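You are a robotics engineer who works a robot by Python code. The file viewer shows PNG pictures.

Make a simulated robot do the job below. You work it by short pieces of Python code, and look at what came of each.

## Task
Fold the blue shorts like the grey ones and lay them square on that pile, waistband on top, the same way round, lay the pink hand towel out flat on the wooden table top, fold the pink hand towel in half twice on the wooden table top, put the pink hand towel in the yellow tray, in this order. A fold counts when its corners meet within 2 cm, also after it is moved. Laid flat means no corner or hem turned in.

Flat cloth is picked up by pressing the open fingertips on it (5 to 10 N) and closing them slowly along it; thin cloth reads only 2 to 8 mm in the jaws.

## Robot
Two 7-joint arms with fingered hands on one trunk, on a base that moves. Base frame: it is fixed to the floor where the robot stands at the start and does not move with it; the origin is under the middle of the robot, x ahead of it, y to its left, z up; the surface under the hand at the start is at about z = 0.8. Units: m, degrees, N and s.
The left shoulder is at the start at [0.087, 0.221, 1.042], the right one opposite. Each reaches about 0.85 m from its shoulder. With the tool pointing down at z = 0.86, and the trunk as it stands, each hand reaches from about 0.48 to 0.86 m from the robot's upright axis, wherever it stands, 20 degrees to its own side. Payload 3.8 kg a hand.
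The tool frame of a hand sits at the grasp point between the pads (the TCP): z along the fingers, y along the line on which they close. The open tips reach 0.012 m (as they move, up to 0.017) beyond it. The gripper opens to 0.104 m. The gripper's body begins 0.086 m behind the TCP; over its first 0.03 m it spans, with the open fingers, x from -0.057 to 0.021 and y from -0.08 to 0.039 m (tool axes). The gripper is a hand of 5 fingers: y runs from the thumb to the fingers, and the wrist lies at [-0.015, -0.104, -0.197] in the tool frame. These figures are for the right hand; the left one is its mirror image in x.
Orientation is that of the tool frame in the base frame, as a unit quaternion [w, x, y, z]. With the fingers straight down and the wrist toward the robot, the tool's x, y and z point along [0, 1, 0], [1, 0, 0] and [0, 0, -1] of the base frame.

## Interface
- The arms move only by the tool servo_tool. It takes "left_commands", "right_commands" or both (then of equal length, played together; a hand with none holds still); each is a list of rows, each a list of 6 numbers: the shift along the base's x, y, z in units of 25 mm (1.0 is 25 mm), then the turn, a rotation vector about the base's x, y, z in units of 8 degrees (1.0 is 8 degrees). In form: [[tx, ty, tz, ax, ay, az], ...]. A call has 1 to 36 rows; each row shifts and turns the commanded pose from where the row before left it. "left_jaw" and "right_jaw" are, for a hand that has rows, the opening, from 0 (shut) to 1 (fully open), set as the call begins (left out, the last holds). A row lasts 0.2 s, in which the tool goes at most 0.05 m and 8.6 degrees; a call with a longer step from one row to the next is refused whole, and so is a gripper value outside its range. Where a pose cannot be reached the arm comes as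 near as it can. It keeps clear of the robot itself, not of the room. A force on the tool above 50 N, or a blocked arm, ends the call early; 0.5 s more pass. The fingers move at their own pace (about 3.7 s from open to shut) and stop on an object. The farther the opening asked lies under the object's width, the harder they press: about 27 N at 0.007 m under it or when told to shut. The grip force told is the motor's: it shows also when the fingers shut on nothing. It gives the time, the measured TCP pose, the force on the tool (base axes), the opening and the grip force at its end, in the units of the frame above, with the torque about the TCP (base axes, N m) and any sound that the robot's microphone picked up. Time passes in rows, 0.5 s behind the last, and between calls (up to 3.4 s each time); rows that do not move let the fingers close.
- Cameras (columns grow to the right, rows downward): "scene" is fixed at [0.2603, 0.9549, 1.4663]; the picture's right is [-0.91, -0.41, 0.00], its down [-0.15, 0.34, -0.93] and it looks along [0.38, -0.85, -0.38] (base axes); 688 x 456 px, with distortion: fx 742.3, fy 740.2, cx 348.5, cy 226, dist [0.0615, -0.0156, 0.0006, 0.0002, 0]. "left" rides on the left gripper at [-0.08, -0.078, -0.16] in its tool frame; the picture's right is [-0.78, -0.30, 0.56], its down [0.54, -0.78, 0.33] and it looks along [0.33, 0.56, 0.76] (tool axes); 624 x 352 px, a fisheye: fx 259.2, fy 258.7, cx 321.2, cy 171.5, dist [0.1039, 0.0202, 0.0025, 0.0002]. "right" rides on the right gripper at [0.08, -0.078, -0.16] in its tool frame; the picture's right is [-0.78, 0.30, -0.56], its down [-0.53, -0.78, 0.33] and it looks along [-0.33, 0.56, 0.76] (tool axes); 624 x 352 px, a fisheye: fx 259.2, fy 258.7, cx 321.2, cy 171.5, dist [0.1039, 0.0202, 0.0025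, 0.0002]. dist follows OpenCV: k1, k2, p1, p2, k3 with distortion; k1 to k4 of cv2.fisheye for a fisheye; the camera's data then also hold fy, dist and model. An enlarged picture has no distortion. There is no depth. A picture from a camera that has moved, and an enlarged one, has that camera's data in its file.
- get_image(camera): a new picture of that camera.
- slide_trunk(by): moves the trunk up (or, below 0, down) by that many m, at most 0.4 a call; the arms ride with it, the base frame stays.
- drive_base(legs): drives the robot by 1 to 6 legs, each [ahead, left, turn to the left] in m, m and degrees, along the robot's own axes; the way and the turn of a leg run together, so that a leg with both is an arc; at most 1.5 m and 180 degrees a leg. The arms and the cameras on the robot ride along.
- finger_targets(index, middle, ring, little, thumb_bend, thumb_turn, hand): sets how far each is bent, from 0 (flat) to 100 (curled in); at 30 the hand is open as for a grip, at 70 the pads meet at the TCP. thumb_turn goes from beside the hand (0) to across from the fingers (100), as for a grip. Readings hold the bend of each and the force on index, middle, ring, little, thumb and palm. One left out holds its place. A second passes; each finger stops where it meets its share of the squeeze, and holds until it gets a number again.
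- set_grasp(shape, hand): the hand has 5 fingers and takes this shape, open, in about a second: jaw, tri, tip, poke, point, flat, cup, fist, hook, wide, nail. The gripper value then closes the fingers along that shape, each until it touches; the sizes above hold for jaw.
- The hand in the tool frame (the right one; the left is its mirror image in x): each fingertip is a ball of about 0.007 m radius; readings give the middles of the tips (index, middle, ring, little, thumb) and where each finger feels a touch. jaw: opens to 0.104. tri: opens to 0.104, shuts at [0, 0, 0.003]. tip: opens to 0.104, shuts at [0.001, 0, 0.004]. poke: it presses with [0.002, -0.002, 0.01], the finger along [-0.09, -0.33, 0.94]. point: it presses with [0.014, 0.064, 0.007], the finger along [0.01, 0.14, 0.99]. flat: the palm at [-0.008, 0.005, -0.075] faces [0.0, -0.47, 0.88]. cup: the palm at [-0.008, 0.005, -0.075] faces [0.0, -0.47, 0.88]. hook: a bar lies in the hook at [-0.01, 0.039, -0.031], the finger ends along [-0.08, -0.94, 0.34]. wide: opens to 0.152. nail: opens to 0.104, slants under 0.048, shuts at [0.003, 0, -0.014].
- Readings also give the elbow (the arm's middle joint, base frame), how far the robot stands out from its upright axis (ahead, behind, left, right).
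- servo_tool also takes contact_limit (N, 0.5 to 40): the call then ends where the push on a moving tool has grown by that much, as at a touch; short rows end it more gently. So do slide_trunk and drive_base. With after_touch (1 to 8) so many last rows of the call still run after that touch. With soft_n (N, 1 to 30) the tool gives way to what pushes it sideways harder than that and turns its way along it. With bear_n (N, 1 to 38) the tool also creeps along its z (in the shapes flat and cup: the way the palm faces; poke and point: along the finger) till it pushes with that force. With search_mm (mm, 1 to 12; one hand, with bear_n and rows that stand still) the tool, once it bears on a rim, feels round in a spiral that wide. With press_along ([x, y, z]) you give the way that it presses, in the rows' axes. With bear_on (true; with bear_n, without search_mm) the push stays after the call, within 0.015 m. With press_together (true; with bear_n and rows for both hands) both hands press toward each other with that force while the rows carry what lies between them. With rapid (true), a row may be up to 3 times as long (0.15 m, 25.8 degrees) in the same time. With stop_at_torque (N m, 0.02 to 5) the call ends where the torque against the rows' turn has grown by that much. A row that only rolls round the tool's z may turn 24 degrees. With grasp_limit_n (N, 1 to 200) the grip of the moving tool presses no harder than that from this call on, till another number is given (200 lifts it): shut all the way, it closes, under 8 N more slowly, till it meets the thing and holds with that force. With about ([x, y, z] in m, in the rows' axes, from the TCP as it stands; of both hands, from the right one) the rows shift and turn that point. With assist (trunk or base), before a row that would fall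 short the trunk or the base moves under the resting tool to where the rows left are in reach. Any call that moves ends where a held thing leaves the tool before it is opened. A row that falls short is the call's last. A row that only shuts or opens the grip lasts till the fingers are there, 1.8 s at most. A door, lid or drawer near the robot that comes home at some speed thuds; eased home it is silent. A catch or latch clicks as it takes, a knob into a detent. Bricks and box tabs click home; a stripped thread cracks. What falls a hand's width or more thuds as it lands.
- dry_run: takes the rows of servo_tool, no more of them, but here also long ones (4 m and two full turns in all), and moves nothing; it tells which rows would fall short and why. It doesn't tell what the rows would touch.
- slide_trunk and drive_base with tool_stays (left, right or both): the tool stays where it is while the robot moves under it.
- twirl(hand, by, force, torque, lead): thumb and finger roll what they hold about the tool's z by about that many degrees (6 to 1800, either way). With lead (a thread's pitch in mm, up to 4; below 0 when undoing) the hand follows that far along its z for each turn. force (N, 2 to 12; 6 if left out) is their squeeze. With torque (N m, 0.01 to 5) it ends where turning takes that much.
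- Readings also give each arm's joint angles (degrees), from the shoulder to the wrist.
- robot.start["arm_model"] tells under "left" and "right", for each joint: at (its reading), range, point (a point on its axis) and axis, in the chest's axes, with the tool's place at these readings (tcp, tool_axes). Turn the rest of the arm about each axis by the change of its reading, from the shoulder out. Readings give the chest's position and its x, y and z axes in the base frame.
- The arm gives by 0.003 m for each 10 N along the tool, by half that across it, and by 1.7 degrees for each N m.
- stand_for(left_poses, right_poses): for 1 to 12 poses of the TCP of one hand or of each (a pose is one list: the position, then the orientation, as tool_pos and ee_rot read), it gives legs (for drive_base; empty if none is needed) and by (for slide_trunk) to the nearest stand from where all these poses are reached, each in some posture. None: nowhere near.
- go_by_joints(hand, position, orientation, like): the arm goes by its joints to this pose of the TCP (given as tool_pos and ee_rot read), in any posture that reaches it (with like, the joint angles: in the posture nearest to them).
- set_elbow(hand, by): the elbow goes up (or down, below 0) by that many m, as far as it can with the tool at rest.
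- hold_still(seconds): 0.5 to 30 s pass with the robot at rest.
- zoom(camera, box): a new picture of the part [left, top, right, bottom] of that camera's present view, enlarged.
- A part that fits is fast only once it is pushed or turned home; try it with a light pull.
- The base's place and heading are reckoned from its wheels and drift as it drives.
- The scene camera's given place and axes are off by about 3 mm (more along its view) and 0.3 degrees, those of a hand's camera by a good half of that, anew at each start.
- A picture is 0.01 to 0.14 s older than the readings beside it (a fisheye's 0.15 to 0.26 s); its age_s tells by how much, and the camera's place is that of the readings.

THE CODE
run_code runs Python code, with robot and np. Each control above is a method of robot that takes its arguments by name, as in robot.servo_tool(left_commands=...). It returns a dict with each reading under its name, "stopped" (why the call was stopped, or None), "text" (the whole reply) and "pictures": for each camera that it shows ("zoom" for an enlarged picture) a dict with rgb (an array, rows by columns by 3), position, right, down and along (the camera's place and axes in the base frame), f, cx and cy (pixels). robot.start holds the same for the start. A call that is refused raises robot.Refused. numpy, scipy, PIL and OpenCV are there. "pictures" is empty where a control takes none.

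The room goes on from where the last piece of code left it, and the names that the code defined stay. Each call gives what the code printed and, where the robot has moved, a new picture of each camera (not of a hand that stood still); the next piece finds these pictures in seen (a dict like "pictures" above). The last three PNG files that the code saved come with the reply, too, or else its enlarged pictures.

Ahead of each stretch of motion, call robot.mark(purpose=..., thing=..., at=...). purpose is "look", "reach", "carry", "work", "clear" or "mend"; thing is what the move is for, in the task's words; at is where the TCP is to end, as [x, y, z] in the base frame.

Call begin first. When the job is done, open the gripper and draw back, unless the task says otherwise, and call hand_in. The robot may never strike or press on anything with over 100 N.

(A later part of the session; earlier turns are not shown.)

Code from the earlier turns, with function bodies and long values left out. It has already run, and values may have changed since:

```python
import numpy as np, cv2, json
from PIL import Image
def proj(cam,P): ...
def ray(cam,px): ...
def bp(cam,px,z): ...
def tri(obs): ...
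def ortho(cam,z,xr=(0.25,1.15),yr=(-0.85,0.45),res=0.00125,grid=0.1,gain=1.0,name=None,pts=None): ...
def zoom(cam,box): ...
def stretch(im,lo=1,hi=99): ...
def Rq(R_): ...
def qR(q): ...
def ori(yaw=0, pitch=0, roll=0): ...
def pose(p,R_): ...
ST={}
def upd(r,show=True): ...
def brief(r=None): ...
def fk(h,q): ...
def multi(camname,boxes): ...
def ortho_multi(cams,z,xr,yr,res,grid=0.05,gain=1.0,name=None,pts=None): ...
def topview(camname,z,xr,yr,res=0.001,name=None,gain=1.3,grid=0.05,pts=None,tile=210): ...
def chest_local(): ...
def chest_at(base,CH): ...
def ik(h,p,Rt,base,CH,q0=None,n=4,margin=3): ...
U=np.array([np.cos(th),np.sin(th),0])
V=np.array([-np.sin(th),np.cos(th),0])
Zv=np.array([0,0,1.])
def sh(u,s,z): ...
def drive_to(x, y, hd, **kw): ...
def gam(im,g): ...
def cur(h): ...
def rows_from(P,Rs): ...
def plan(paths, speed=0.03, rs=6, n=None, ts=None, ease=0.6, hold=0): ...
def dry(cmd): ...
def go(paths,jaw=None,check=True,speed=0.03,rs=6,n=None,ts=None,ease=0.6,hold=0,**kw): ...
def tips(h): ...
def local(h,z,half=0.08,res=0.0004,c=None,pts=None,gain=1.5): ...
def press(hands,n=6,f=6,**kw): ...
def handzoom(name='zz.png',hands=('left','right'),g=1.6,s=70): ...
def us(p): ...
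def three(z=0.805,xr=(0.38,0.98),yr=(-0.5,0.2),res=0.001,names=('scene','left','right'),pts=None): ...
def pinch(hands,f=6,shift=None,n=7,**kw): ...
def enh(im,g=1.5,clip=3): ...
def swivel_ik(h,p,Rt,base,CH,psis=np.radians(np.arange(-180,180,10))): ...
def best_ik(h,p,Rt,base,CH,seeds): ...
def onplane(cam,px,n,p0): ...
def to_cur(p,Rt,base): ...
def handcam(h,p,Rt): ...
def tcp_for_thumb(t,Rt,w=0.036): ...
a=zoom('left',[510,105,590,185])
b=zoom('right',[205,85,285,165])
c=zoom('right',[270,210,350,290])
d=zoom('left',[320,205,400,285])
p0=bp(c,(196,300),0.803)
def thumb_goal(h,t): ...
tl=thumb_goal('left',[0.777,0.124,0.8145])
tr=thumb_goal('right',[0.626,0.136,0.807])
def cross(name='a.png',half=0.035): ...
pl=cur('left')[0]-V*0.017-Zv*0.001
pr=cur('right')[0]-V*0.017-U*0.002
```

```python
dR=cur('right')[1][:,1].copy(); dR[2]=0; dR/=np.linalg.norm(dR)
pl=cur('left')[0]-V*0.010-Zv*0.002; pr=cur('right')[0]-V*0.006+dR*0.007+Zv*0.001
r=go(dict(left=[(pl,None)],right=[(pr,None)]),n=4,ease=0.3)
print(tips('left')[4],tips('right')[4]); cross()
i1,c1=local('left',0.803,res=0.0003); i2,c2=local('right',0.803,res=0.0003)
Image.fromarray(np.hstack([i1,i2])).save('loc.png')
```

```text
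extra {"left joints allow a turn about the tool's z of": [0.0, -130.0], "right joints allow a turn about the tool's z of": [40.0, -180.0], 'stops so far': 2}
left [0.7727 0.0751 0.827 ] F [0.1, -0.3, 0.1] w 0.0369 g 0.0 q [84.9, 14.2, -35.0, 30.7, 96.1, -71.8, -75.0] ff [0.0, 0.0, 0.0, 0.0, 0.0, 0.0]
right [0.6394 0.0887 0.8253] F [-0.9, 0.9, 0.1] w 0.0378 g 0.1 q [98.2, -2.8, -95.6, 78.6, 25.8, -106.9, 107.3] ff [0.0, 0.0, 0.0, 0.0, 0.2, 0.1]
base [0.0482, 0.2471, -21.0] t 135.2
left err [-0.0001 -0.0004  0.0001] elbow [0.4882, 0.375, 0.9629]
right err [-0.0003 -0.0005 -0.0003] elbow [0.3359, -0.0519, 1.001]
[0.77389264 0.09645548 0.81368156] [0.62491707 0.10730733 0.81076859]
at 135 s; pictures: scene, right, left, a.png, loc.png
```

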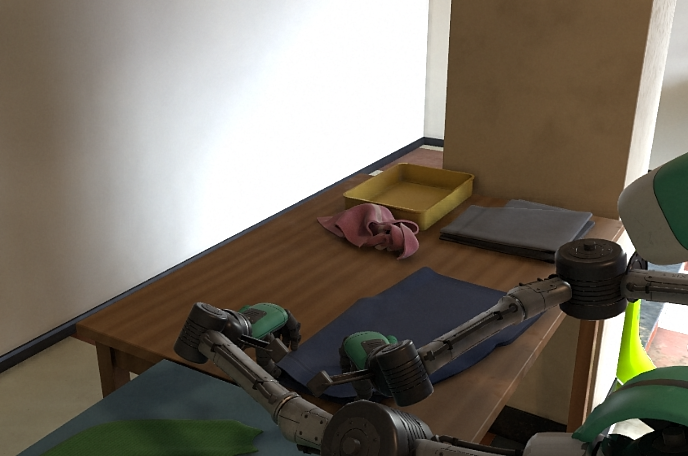

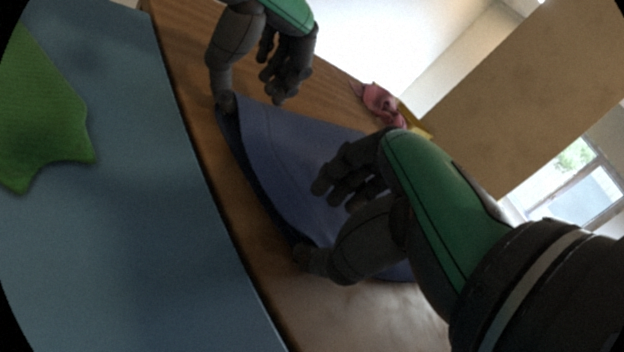

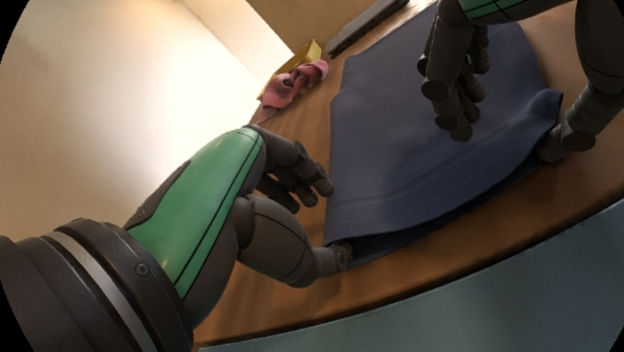

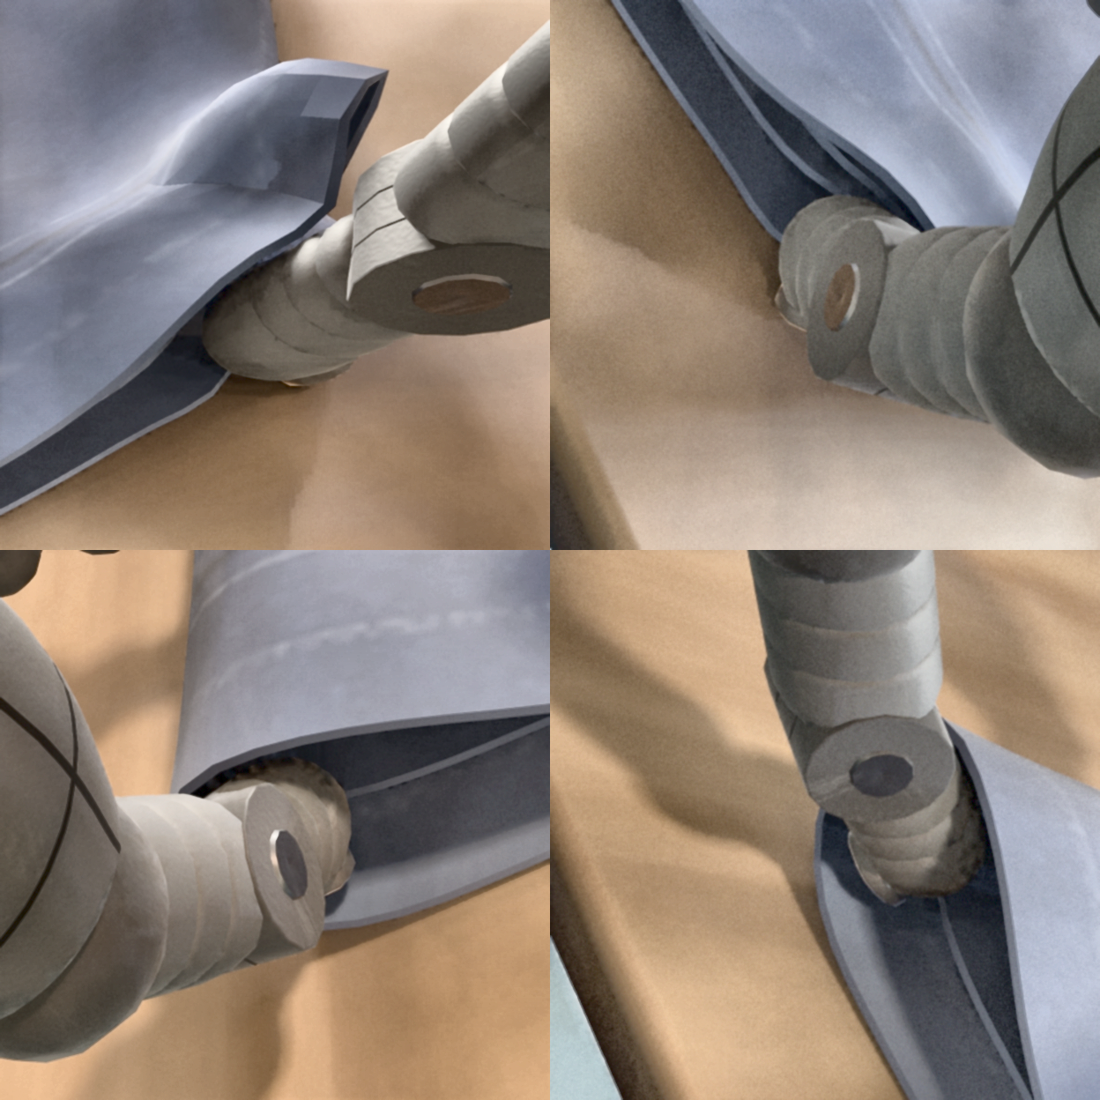

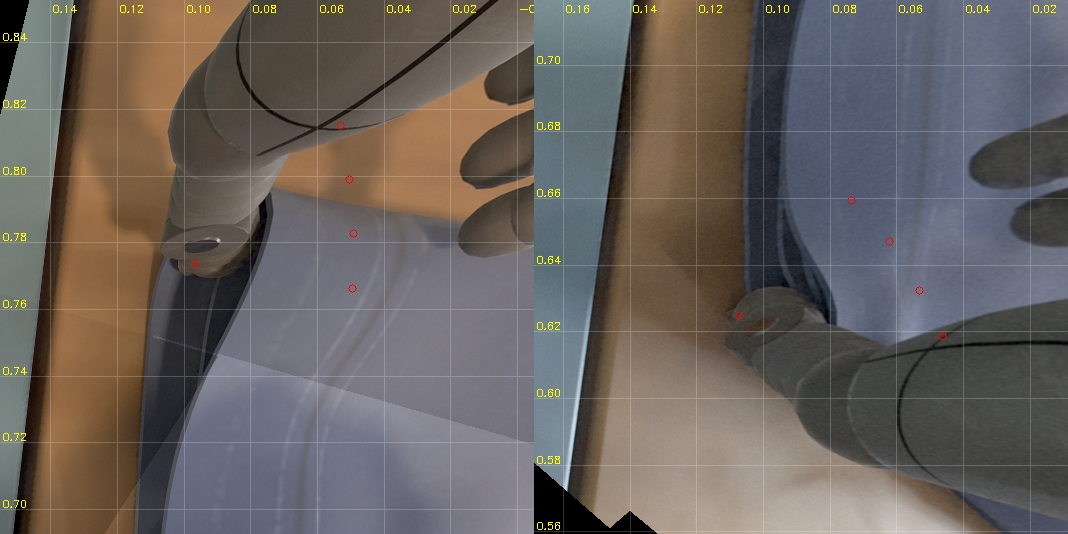

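```python
pl=cur('left')[0]; pr=cur('right')[0]
r=go(dict(left=[(pl+V*0.005+U*0.007-Zv*0.002,None),(pl-V*0.004+U*0.008-Zv*0.002,None)],right=[(pr+V*0.012+U*0.003+Zv*0.002,None),(pr+V*0.022+U*0.022+Zv*0.002,None)]),n=7,ease=0.3)
cross('a.png')
pl,Rl=cur('left')
r=go(dict(left=[(pl-Rl[:,1]*0.012+Zv*0.004,None)]),jaw=dict(left=0.0),n=5,hold=2,ease=0.2)
pl=cur('left')[0]
robot.mark(purpose='work',thing='blue shorts',at=(pl+[0,-0.02,0.07]).tolist())
r=go(dict(left=[(pl-V*0.018-U*0.008+Zv*0.07,None)]),n=6)
cross('b.png',half=0.06)
z=zoom('right',[160,20,380,300]); Image.fromarray(enh(z['rgb'],1.8,2)).save('c.png')
```

```text
extra {"left joints allow a turn about the tool's z of": [0.0, -100.0], "right joints allow a turn about the tool's z of": [20.0, -160.0], 'stops so far': 2}
left [0.7803 0.0705 0.8254] F [0.0, 0.1, 0.2] w 0.0372 g 0.1 q [90.9, 9.3, -34.4, 16.5, 96.3, -72.6, -81.8] ff [0.0, 0.1, 0.0, 0.1, 0.0, 0.0]
right [0.6646 0.1085 0.8273] F [-0.8, 0.2, -0.1] w 0.0372 g 0.1 q [97.9, -9.4, -94.9, 67.9, 25.2, -103.5, 104.7] ff [0.0, 0.0, 0.0, 0.0, 0.0, 0.0]
base [0.0483, 0.2471, -21.0] t 137.3
left err [0.0002 0.0004 0.0004] elbow [0.4892, 0.3488, 0.9917]
right err [0.0006 0.0007 0.    ] elbow [0.341, -0.0191, 1.0011]
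extra {'left_mean force': [-0.38, -0.18, 0.27], 'right_mean force': [-0.68, 0.11, -0.08], "left joints allow a turn about the tool's z of": [0.0, -110.0], 'stops so far': 2}
left [0.7804 0.0812 0.8243] F [-0.5, -0.3, 0.4] w 0.0 g 13.5 q [88.1, 12.1, -34.1, 22.5, 96.1, -73.0, -79.5] ff [0.0, 0.1, 0.1, 0.0, 0.0, 0.0]
right [0.6645 0.1082 0.8272] F [-0.6, 0.1, 0.0] w 0.0372 g 0.1 q [97.9, -9.4, -94.9, 67.9, 25.2, -103.5, 104.7] ff [0.1, 0.0, 0.1, 0.0, 0.1, 0.0]
base [0.0482, 0.2471, -21.0] t 139.1
left err [-0.0003 -0.0002 -0.0001] elbow [0.4889, 0.3639, 0.9779]
extra {"left joints allow a turn about the tool's z of": [0.0, -150.0], 'stops so far': 2}
left [0.771  0.0641 0.8936] F [-0.3, -0.7, -0.9] w 0.0 g 27.4 q [89.4, 14.2, -34.2, 34.4, 93.6, -74.2, -67.1] ff [0.0, 0.1, 0.0, 0.0, 0.1, 0.0]
right [0.6645 0.1082 0.8273] F [-0.7, 0.1, 0.2] w 0.0375 g 0.0 q [97.9, -9.4, -94.9, 67.9, 25.2, -103.5, 104.7] ff [0.0, 0.0, 0.1, 0.0, 0.0, 0.1]
base [0.0482, 0.2471, -21.0] t 140.8
left err [ 0.0008 -0.0002 -0.0007] elbow [0.4931, 0.374, 0.9851]
at 141 s; pictures: scene, right, left, a.png, b.png, c.png
```

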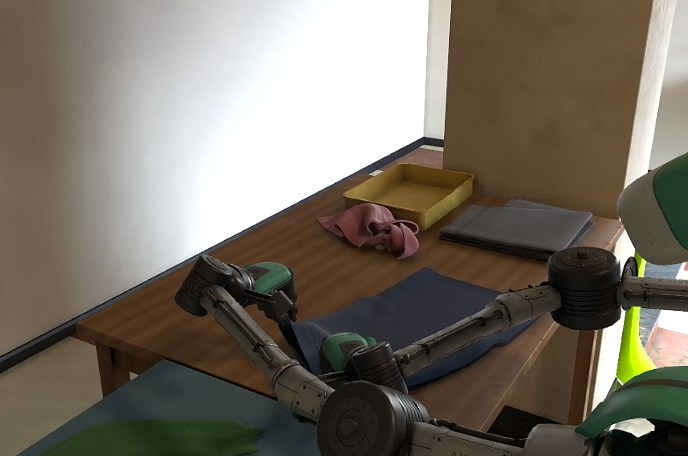

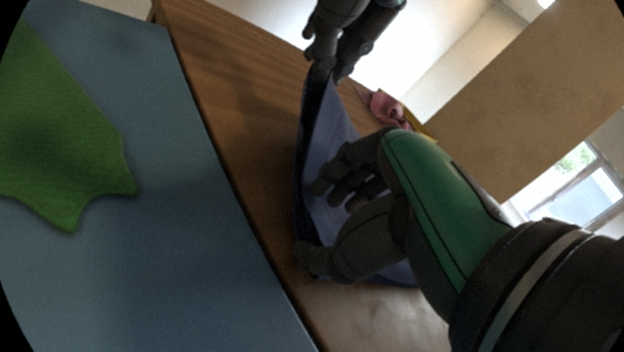

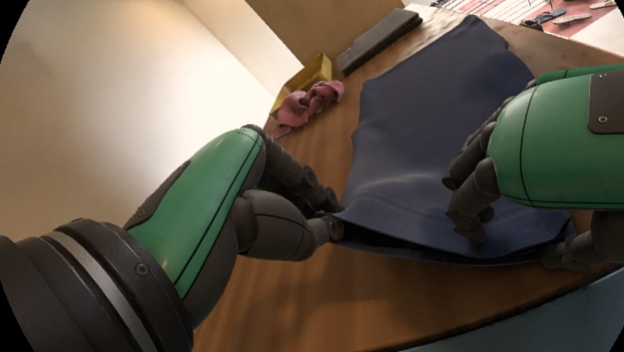

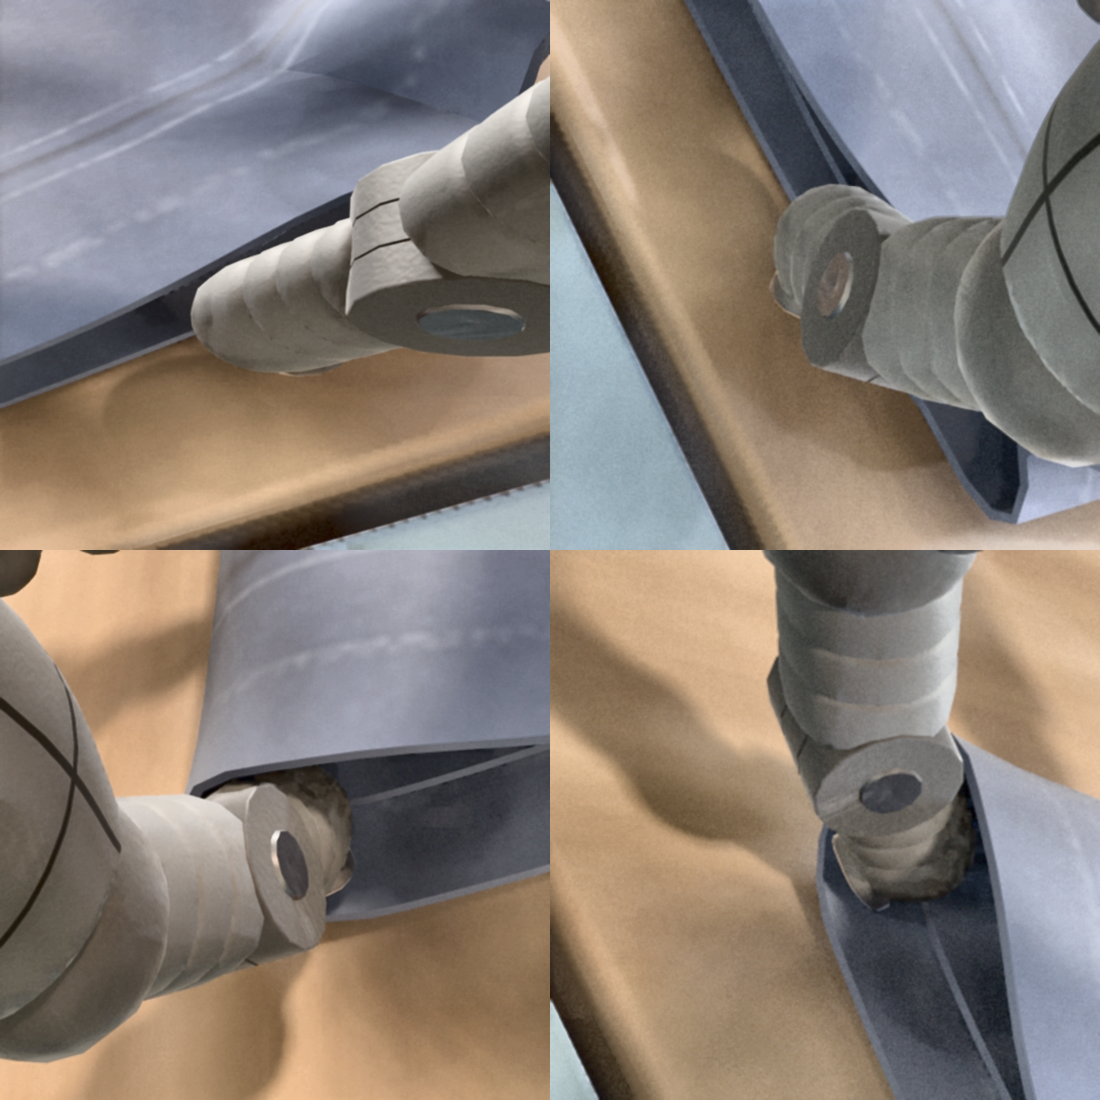

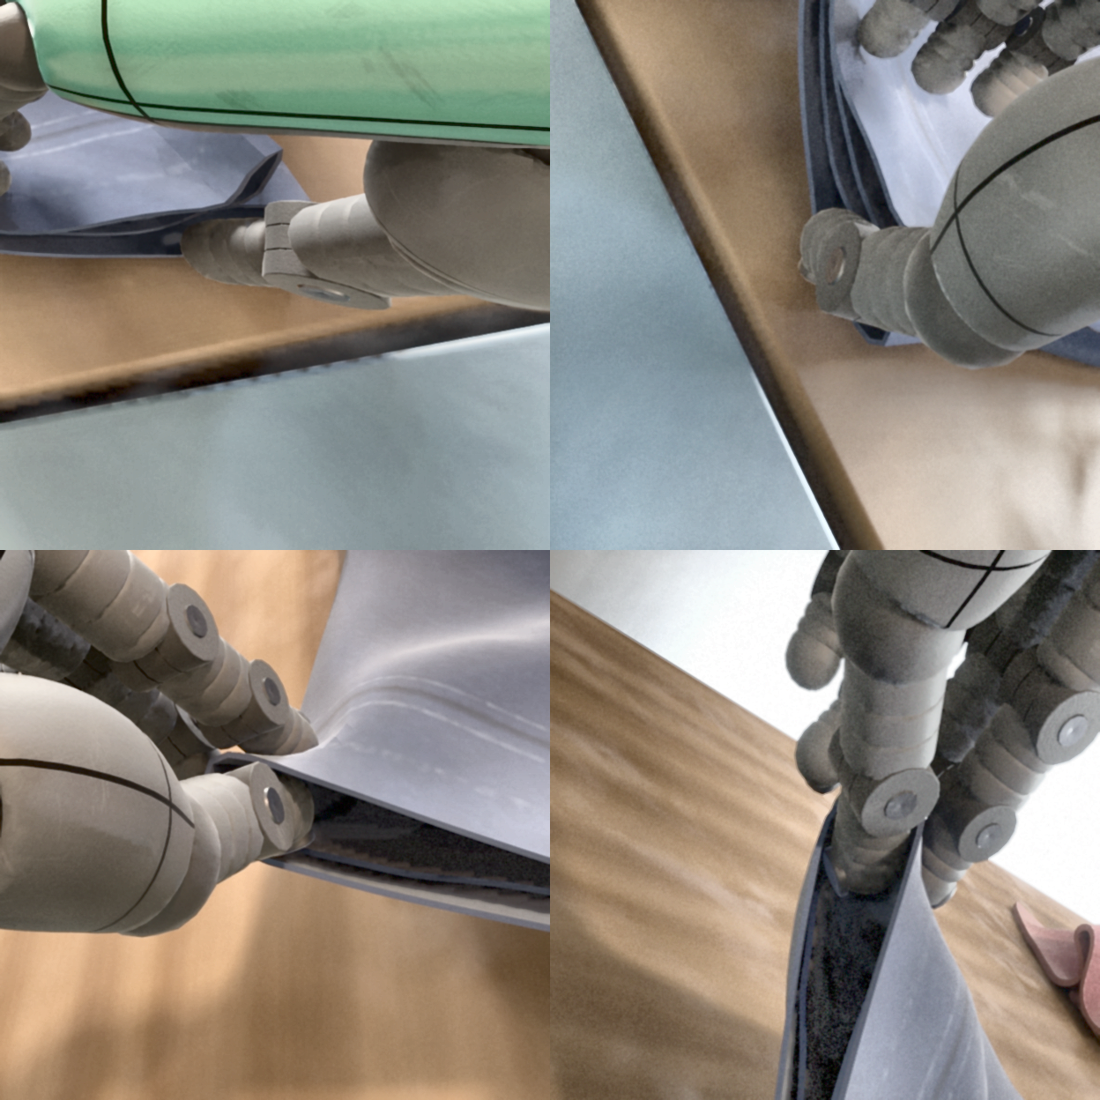

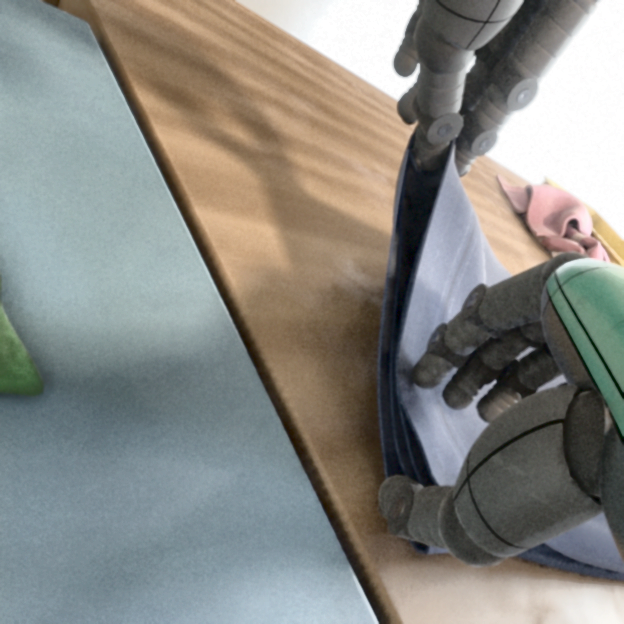

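```python
Rr=cur('right')[1]; pl=cur('left')[0]
tr=tcp_for_thumb([0.672,0.128,0.8125],Rr,w=0.066)
robot.mark(purpose='reach',thing='blue shorts',at=tr.tolist())
r=go(dict(left=[(pl+Zv*0.012,None),(pl+Zv*0.022-U*0.004,None)],right=[(tr+Zv*0.006+[-0.008,0.004,0],None),(tr,None)]),jaw=dict(right=0.64),n=7,ease=0.2)
print(tips('right').round(4))
z=zoom('right',[220,40,400,320]); z2=zoom('left',[320,130,624,330])
Image.fromarray(np.hstack([enh(z['rgb'],1.9,2),enh(z2['rgb'],1.9,2)])).save('c.png')
```

```text
extra {"left joints allow a turn about the tool's z of": [0.0, -150.0], "right joints allow a turn about the tool's z of": [10.0, -150.0], 'stops so far': 2}
left [0.7669 0.0645 0.9153] F [-0.4, -0.6, -1.4] w 0.0 g 27.0 q [89.9, 15.2, -34.0, 37.8, 93.2, -75.1, -63.7] ff [0.0, 0.0, 0.0, 0.1, 0.0, 0.0]
right [0.6938 0.0992 0.8333] F [-0.9, 0.2, 0.5] w 0.066 g 0.0 q [99.1, -12.5, -95.2, 58.6, 26.2, -97.9, 101.7] ff [0.0, 0.1, 0.0, 0.0, 0.1, 0.0]
base [0.0483, 0.2471, -21.0] t 142.6
left err [-0.0001 -0.0001 -0.0003] elbow [0.4938, 0.379, 0.988]
right err [-0.0002 -0.0007  0.0003] elbow [0.343, -0.004, 1.0081]
[[0.7218 0.0725 0.8465]
 [0.7082 0.0621 0.846 ]
 [0.6948 0.0532 0.8503]
 [0.6812 0.0465 0.8632]
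 [0.6716 0.1266 0.8136]]
at 143 s; pictures: scene, right, left, c.png
```

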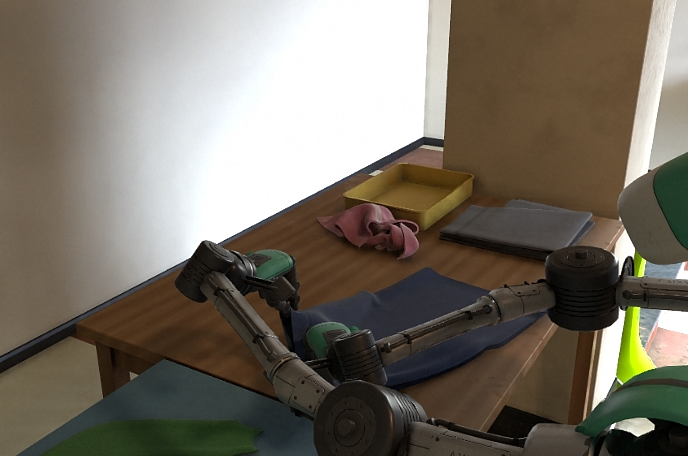

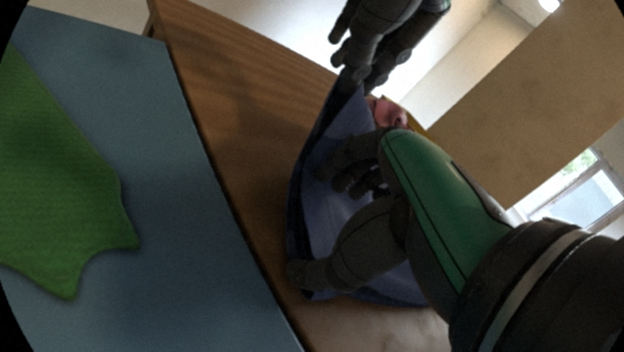

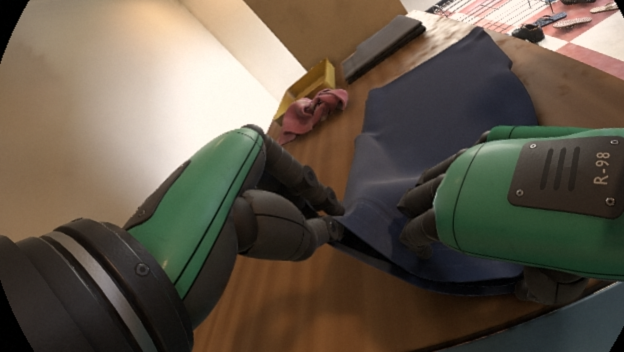

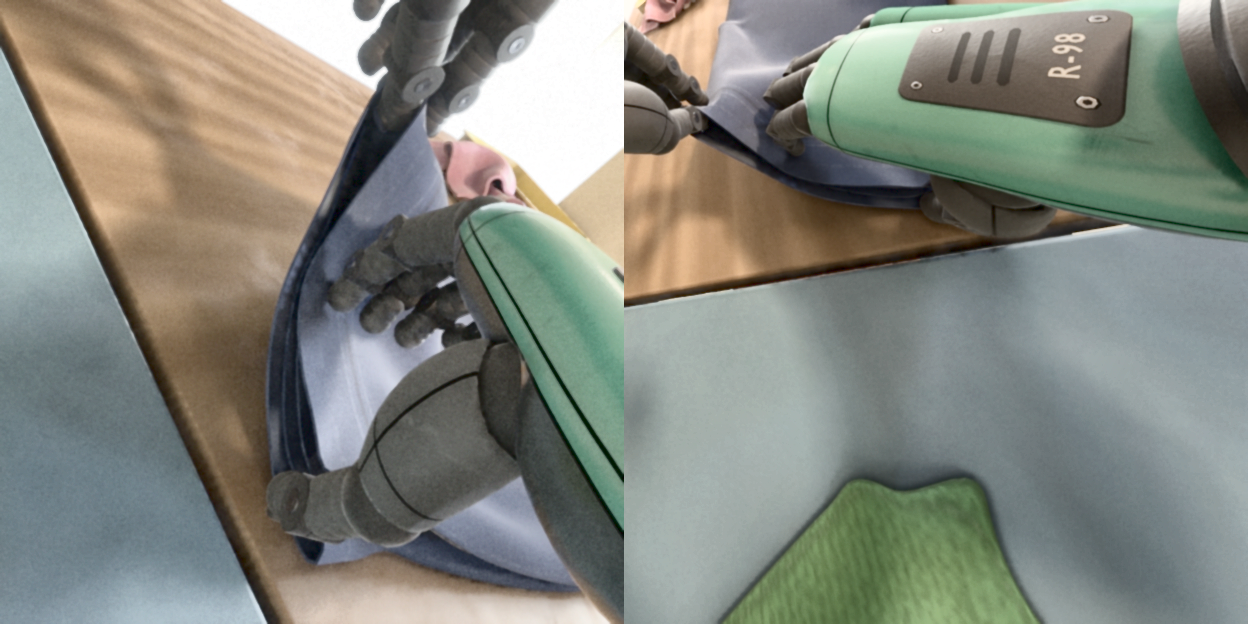

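```python
RR=ori(-58,3)
pr=cur('right')[0]
paths=dict(left=[([0.772,0.07,0.89],None),([0.779,0.076,0.845],None)],right=[(pr+[-0.035,0.008,0.03],ori(-54,15)),([0.632,0.112,0.853],RR)])
cmd=plan(paths,speed=0.02); d=dry(cmd)
if 'every row is in reach' in d['text']:
    robot.mark(purpose='reach',thing='blue shorts',at=[0.632,0.108,0.813])
    r=go(paths,jaw=dict(right=0.36),speed=0.02)
    i2,c2=local('right',0.805,res=0.0003); Image.fromarray(i2).save('loc.png')
    z=zoom('right',[220,40,400,320]); z2=zoom('left',[420,90,624,260])
    Image.fromarray(np.hstack([enh(z['rgb'],1.9,2),enh(z2['rgb'],1.9,2)])).save('c.png')
```

```text
DRY every row is in reach
left fingertips at the last pose, as now bent (base frame): [[0.772, 0.07, 0.843], [0.791, 0.073, 0.842], [0.806, 0.076, 0.845], [0.822, 0.078, 0.858], [0.779, 0.081, 0.839]]
right fingertips at the last pose, as now bent (base frame): [[0.658, 0.081, 0.851], [0.644, 0.072, 0.851], [0.631, 0.063, 0.855], [0.618, 0.054, 0.868], [0.61, 0.147, 0.848]]
extra {"left joints allow a turn about the tool's z of": [0.0, -110.0], "right joints allow a turn about the tool's z of": [30.0, -160.0], 'stops so far': 2}
left [0.7779 0.0765 0.8457] F [-0.1, 0.0, 0.4] w 0.0 g 27.2 q [87.6, 13.1, -32.8, 27.7, 94.0, -73.6, -74.9] ff [0.1, 0.1, 0.0, 0.0, 0.0, 0.0]
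right [0.6318 0.1125 0.8534] F [-0.3, 0.0, 0.1] w 0.0357 g 0.0 q [104.6, -4.7, -88.2, 69.9, 50.0, -105.1, 105.9] ff [0.0, 0.0, 0.2, 0.0, 0.0, 0.0]
base [0.0482, 0.2471, -21.0] t 144.7
left err [-0.0011  0.0005  0.0007] elbow [0.49, 0.369, 0.976]
right err [-0.0002  0.0005  0.0004] elbow [0.3401, -0.044, 1.038]
at 145 s; pictures: scene, right, left, loc.png, c.png
```

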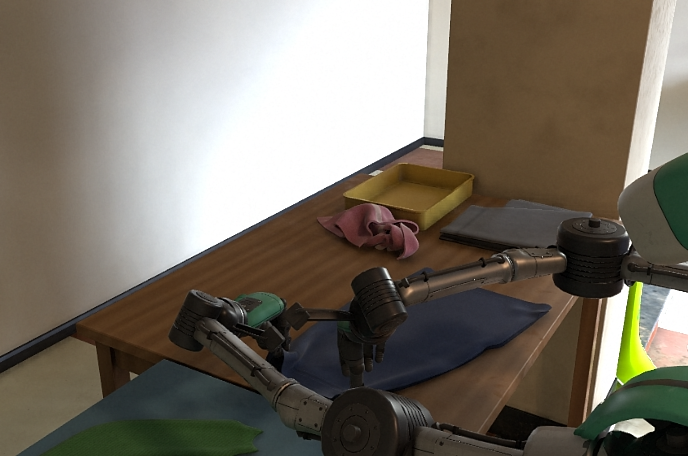

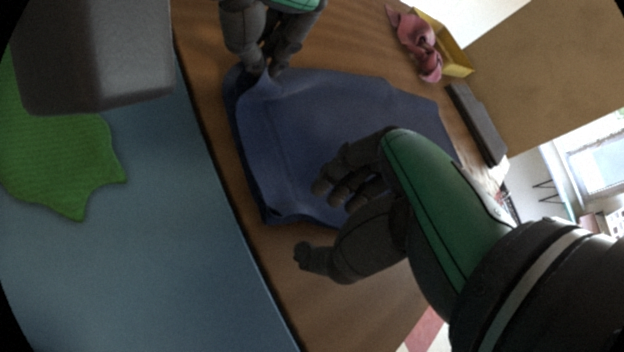

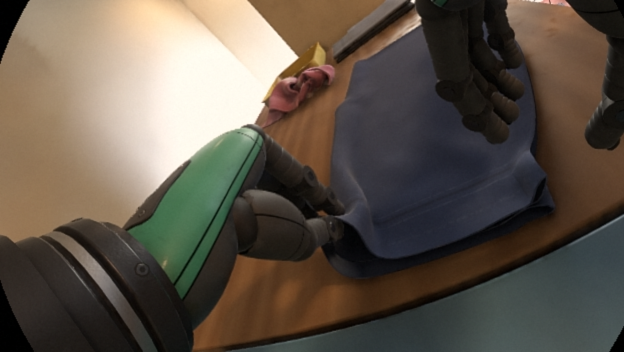

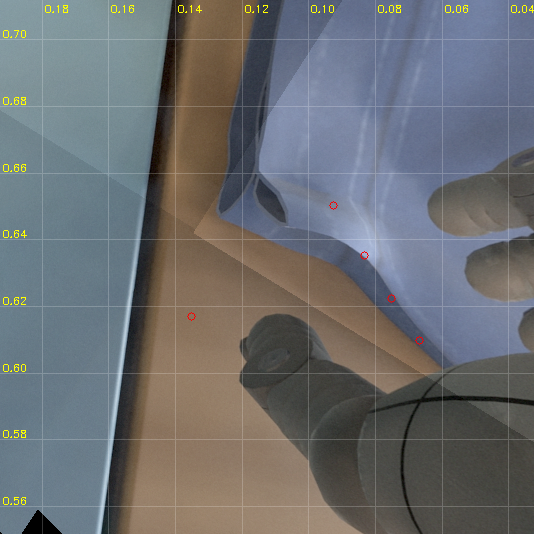

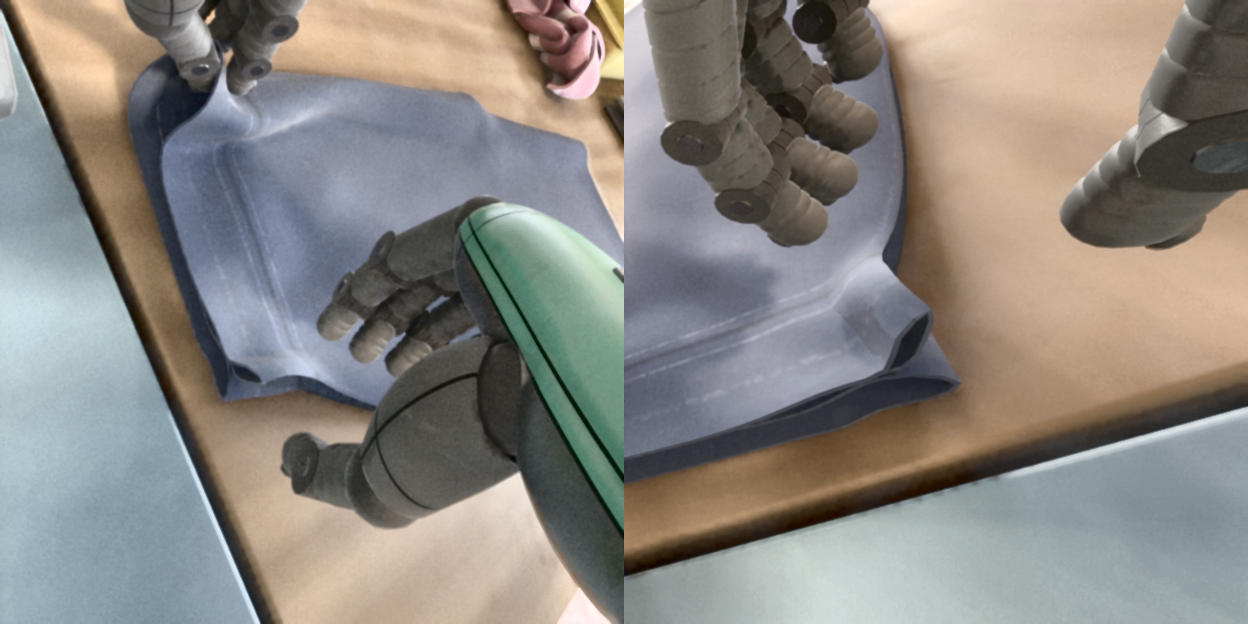

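```python
b0=ST['robot x, y, heading']
r=drive_to(b0[0]+0.036,b0[1]-0.004,b0[2])
i2,c2=local('right',0.805,res=0.0003); Image.fromarray(i2).save('loc.png')
z=zoom('right',[220,40,400,320]); z2=zoom('left',[420,90,624,260])
Image.fromarray(np.hstack([enh(z['rgb'],1.9,2),enh(z2['rgb'],1.9,2)])).save('c.png')
print(tips('right').round(4))
```

```text
extra {'stops so far': 2}
left [0.8155 0.0731 0.8447] F [-0.6, -0.8, -0.3] w 0.0 g 27.1 q [87.8, 12.9, -32.8, 27.2, 94.0, -73.6, -75.2] ff [0.1, 0.1, 0.1, 0.0, 0.1, 0.0]
right [0.6689 0.109  0.8522] F [-0.1, -0.3, 0.2] w 0.0357 g 0.2 q [104.6, -4.7, -88.2, 69.9, 50.0, -105.1, 105.9] ff [0.0, 0.1, 0.0, 0.0, 0.0, 0.0]
base [0.088, 0.2409, -20.8] t 146.1
[[0.6875 0.0892 0.8493]
 [0.6725 0.0799 0.8493]
 [0.6595 0.0717 0.8536]
 [0.647  0.0632 0.8644]
 [0.6541 0.1317 0.8476]]
at 146 s; pictures: scene, right, left, loc.png, c.png
```

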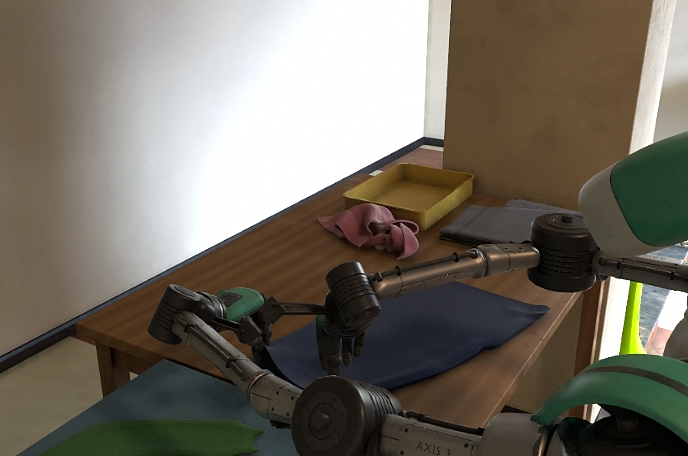

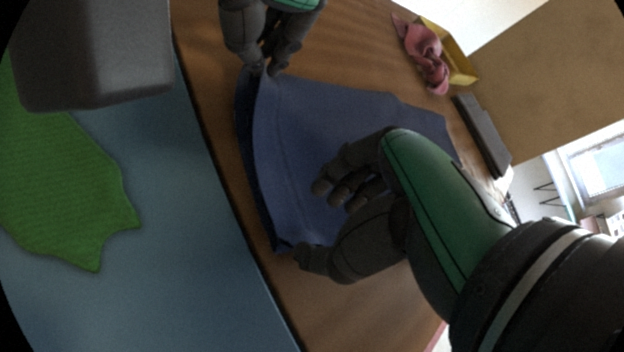

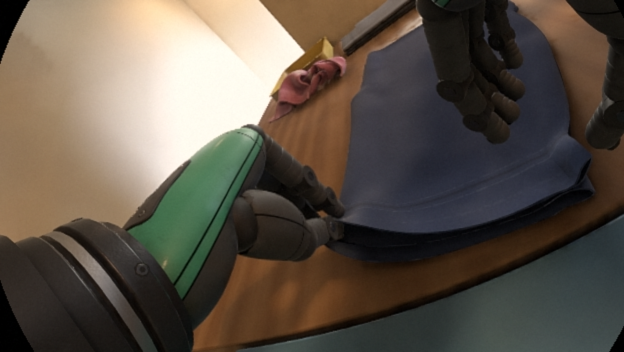

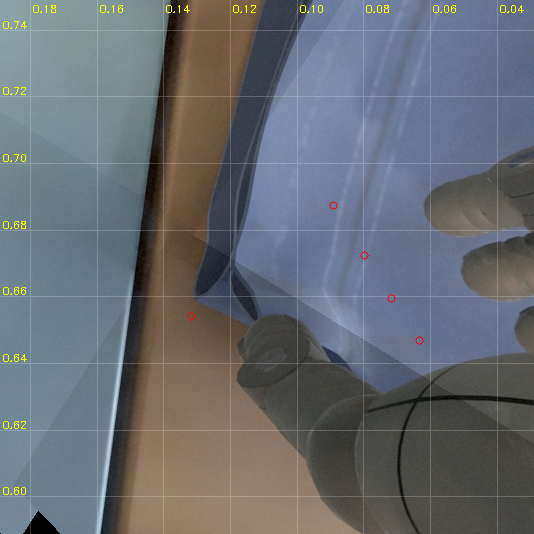

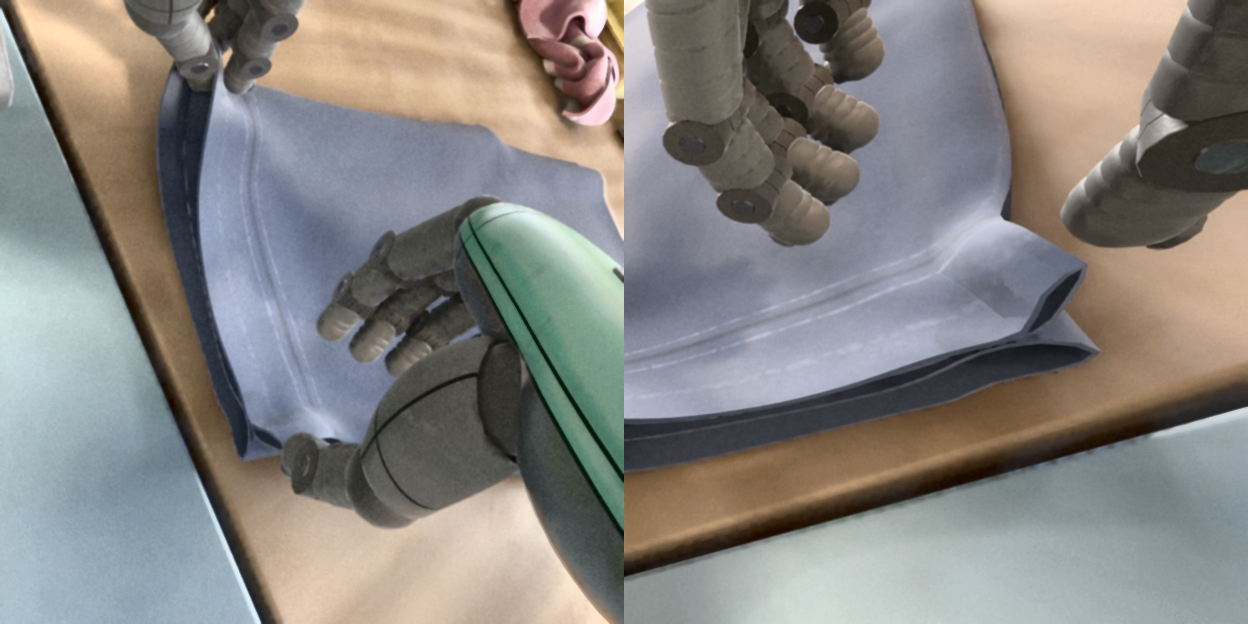

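```python
RR=ori(-54,3)
tr=tcp_for_thumb([0.664,0.139,0.816],RR,w=0.036)
pl=cur('left')[0]; pl2=pl.copy(); pl2[2]=0.833
paths=dict(left=[(pl+[0,0,-0.008],ori(-92,33)),(pl2,ori(-92,34))],right=[(tr+Zv*0.02,RR),(tr,RR)])
cmd=plan(paths,n=7); d=dry(cmd)
if 'every row is in reach' in d['text']:
    robot.mark(purpose='reach',thing='blue shorts',at=tr.tolist())
    r=go(paths,n=7,contact_limit=4)
    r=press(['right'],n=6,f=6)
    print(tips('right').round(4))
    cross()
```

```text
DRY every row is in reach
left fingertips at the last pose, as now bent (base frame): [[0.807, 0.066, 0.832], [0.826, 0.069, 0.83], [0.842, 0.073, 0.833], [0.858, 0.077, 0.845], [0.815, 0.077, 0.826]]
right fingertips at the last pose, as now bent (base frame): [[0.699, 0.101, 0.819], [0.685, 0.091, 0.819], [0.672, 0.082, 0.823], [0.66, 0.071, 0.835], [0.663, 0.14, 0.817]]
extra {"left joints allow a turn about the tool's z of": [0.0, -120.0], "right joints allow a turn about the tool's z of": [30.0, -150.0], 'stops so far': 2}
left [0.8149 0.0735 0.8338] F [0.1, 0.1, 0.3] w 0.0 g 27.5 q [83.7, 13.0, -27.0, 26.1, 99.2, -72.8, -82.6] ff [0.1, 0.0, 0.0, 0.0, 0.0, 0.1]
right [0.6783 0.1185 0.8217] F [-0.3, 0.0, 0.5] w 0.0357 g 0.1 q [101.6, -5.9, -90.1, 67.9, 47.3, -100.0, 104.1] ff [0.1, 0.1, 0.1, 0.0, 0.0, 0.0]
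base [0.088, 0.2409, -20.8] t 148.1
left err [-0.0006  0.0004  0.0008] elbow [0.5219, 0.3699, 0.959]
right err [-0.0009  0.0004  0.0008] elbow [0.377, -0.041, 1.0221]
extra {'left_mean force': [0.1, 0.08, 0.37], 'right_mean force': [-0.09, 0.43, 3.11], "right joints allow a turn about the tool's z of": [30.0, -150.0], 'stops so far': 2}
left [0.8142 0.0734 0.834 ] F [-0.1, 0.2, 0.5] w 0.0 g 27.1 q [83.7, 13.0, -27.0, 26.2, 99.2, -72.8, -82.6] ff [0.1, 0.1, 0.0, 0.0, 0.0, 0.0]
right [0.6789 0.1181 0.8163] F [-1.0, 0.1, 5.0] w 0.0378 g 0.1 q [101.1, -6.1, -90.5, 67.5, 46.7, -99.6, 104.3] ff [0.0, 0.1, 0.0, 0.0, 0.0, 0.2]
base [0.088, 0.2409, -20.8] t 149.8
[[0.6987 0.0996 0.8137]
 [0.6849 0.091  0.8152]
 [0.6719 0.0803 0.8178]
 [0.6599 0.071  0.8285]
 [0.6627 0.1398 0.8115]]
at 150 s; pictures: scene, right, left, a.png
```

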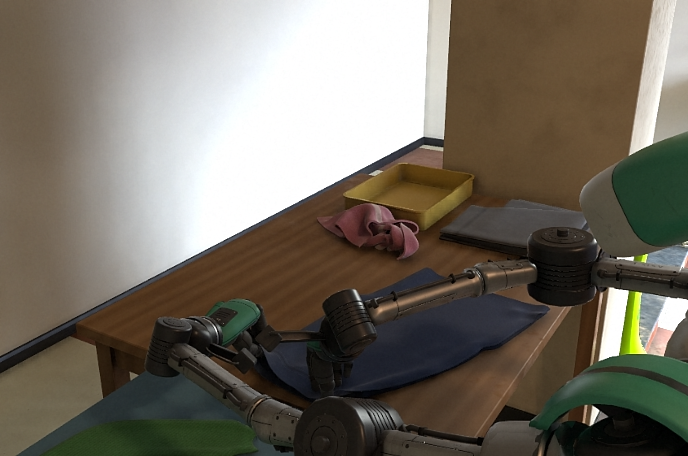

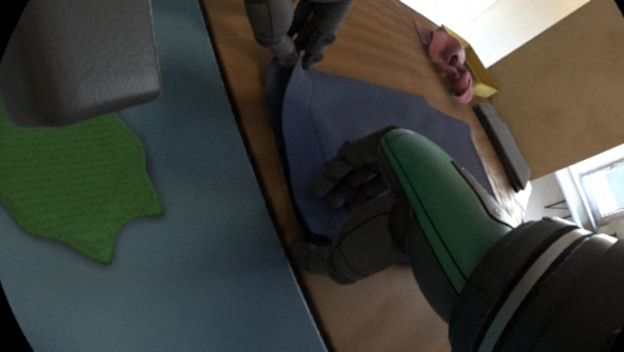

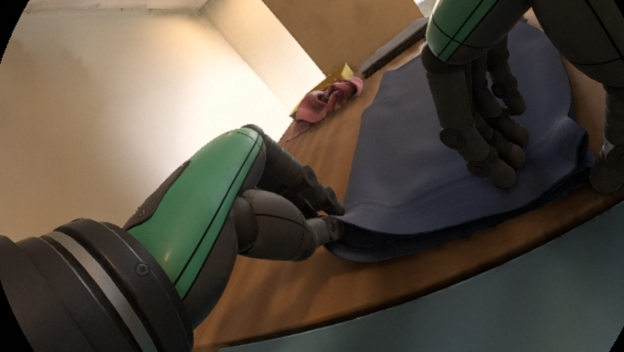

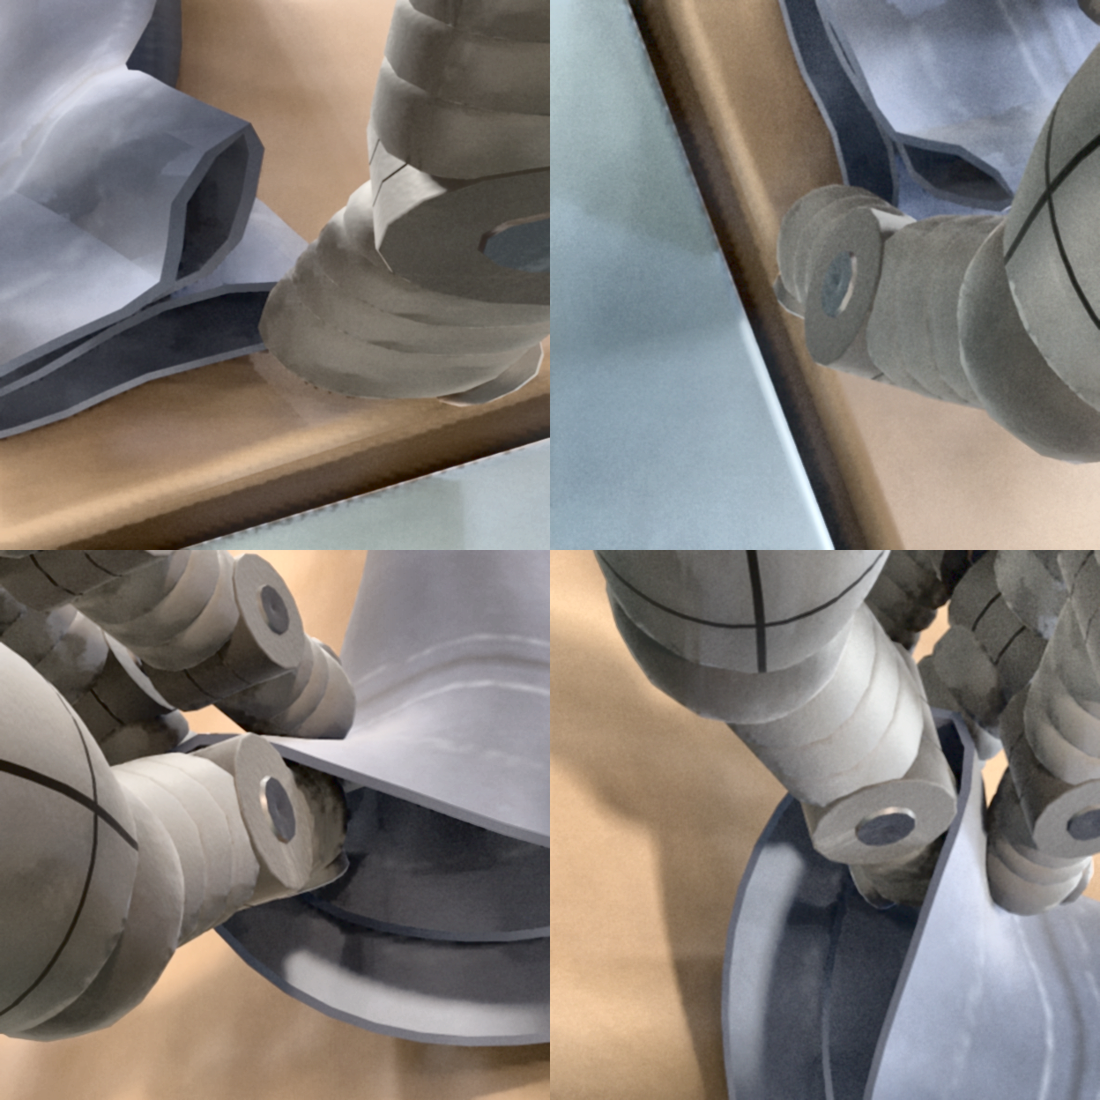

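```python
robot.mark(purpose='work',thing='blue shorts',at=cur('right')[0].tolist())
r=pinch(['right'],f=6,shift=dict(right=0.011),n=8)
print(tips('right').round(4)); cross('a.png',half=0.045)
pl=cur('left')[0]; pr=cur('right')[0]
r=go(dict(left=[(pl+[0.003,-0.01,0.022],None)],right=[(pr+[-0.012,-0.012,0.045],ori(-52,6))]),n=6)
cross('b.png',half=0.045)
```

```text
extra {"right joints allow a turn about the tool's z of": [30.0, -150.0], 'stops so far': 2}
left [0.8144 0.0737 0.8341] F [0.1, 0.3, 0.3] w 0.0 g 27.0 q [83.7, 13.0, -27.0, 26.2, 99.2, -72.8, -82.6] ff [0.0, 0.0, 0.1, 0.1, 0.0, 0.1]
right [0.6854 0.1096 0.8185] F [0.2, 1.1, 5.2] w 0.0 g 27.4 q [101.2, -5.5, -90.1, 66.4, 46.6, -98.7, 102.9] ff [0.1, 0.0, 0.0, 0.0, 0.0, 0.0]
base [0.088, 0.2409, -20.8] t 153.8
[[0.6949 0.1077 0.816 ]
 [0.6812 0.0915 0.814 ]
 [0.6644 0.0915 0.8184]
 [0.6532 0.0813 0.8308]
 [0.6856 0.1047 0.8176]]
extra {"left joints allow a turn about the tool's z of": [0.0, -150.0], "right joints allow a turn about the tool's z of": [40.0, -160.0], 'stops so far': 2}
left [0.8167 0.0635 0.8552] F [-5.5, 1.8, -0.8] w 0.0 g 27.1 q [87.1, 11.5, -27.1, 23.3, 98.4, -73.2, -81.7] ff [0.0, 0.1, 0.0, 0.0, 0.0, 0.0]
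right [0.6747 0.0971 0.8613] F [5.2, -1.9, 0.3] w 0.0 g 27.3 q [104.6, -0.9, -87.7, 74.7, 46.7, -102.5, 101.2] ff [0.1, 0.0, 0.0, 0.1, 0.0, 0.0]
base [0.088, 0.2409, -20.8] t 155.8
left err [-0.0007 -0.0002 -0.0009] elbow [0.5251, 0.3609, 0.9749]
right err [ 0.0013 -0.0005 -0.0022] elbow [0.372, -0.0661, 1.0381]
at 156 s; pictures: scene, right, left, a.png, b.png
```

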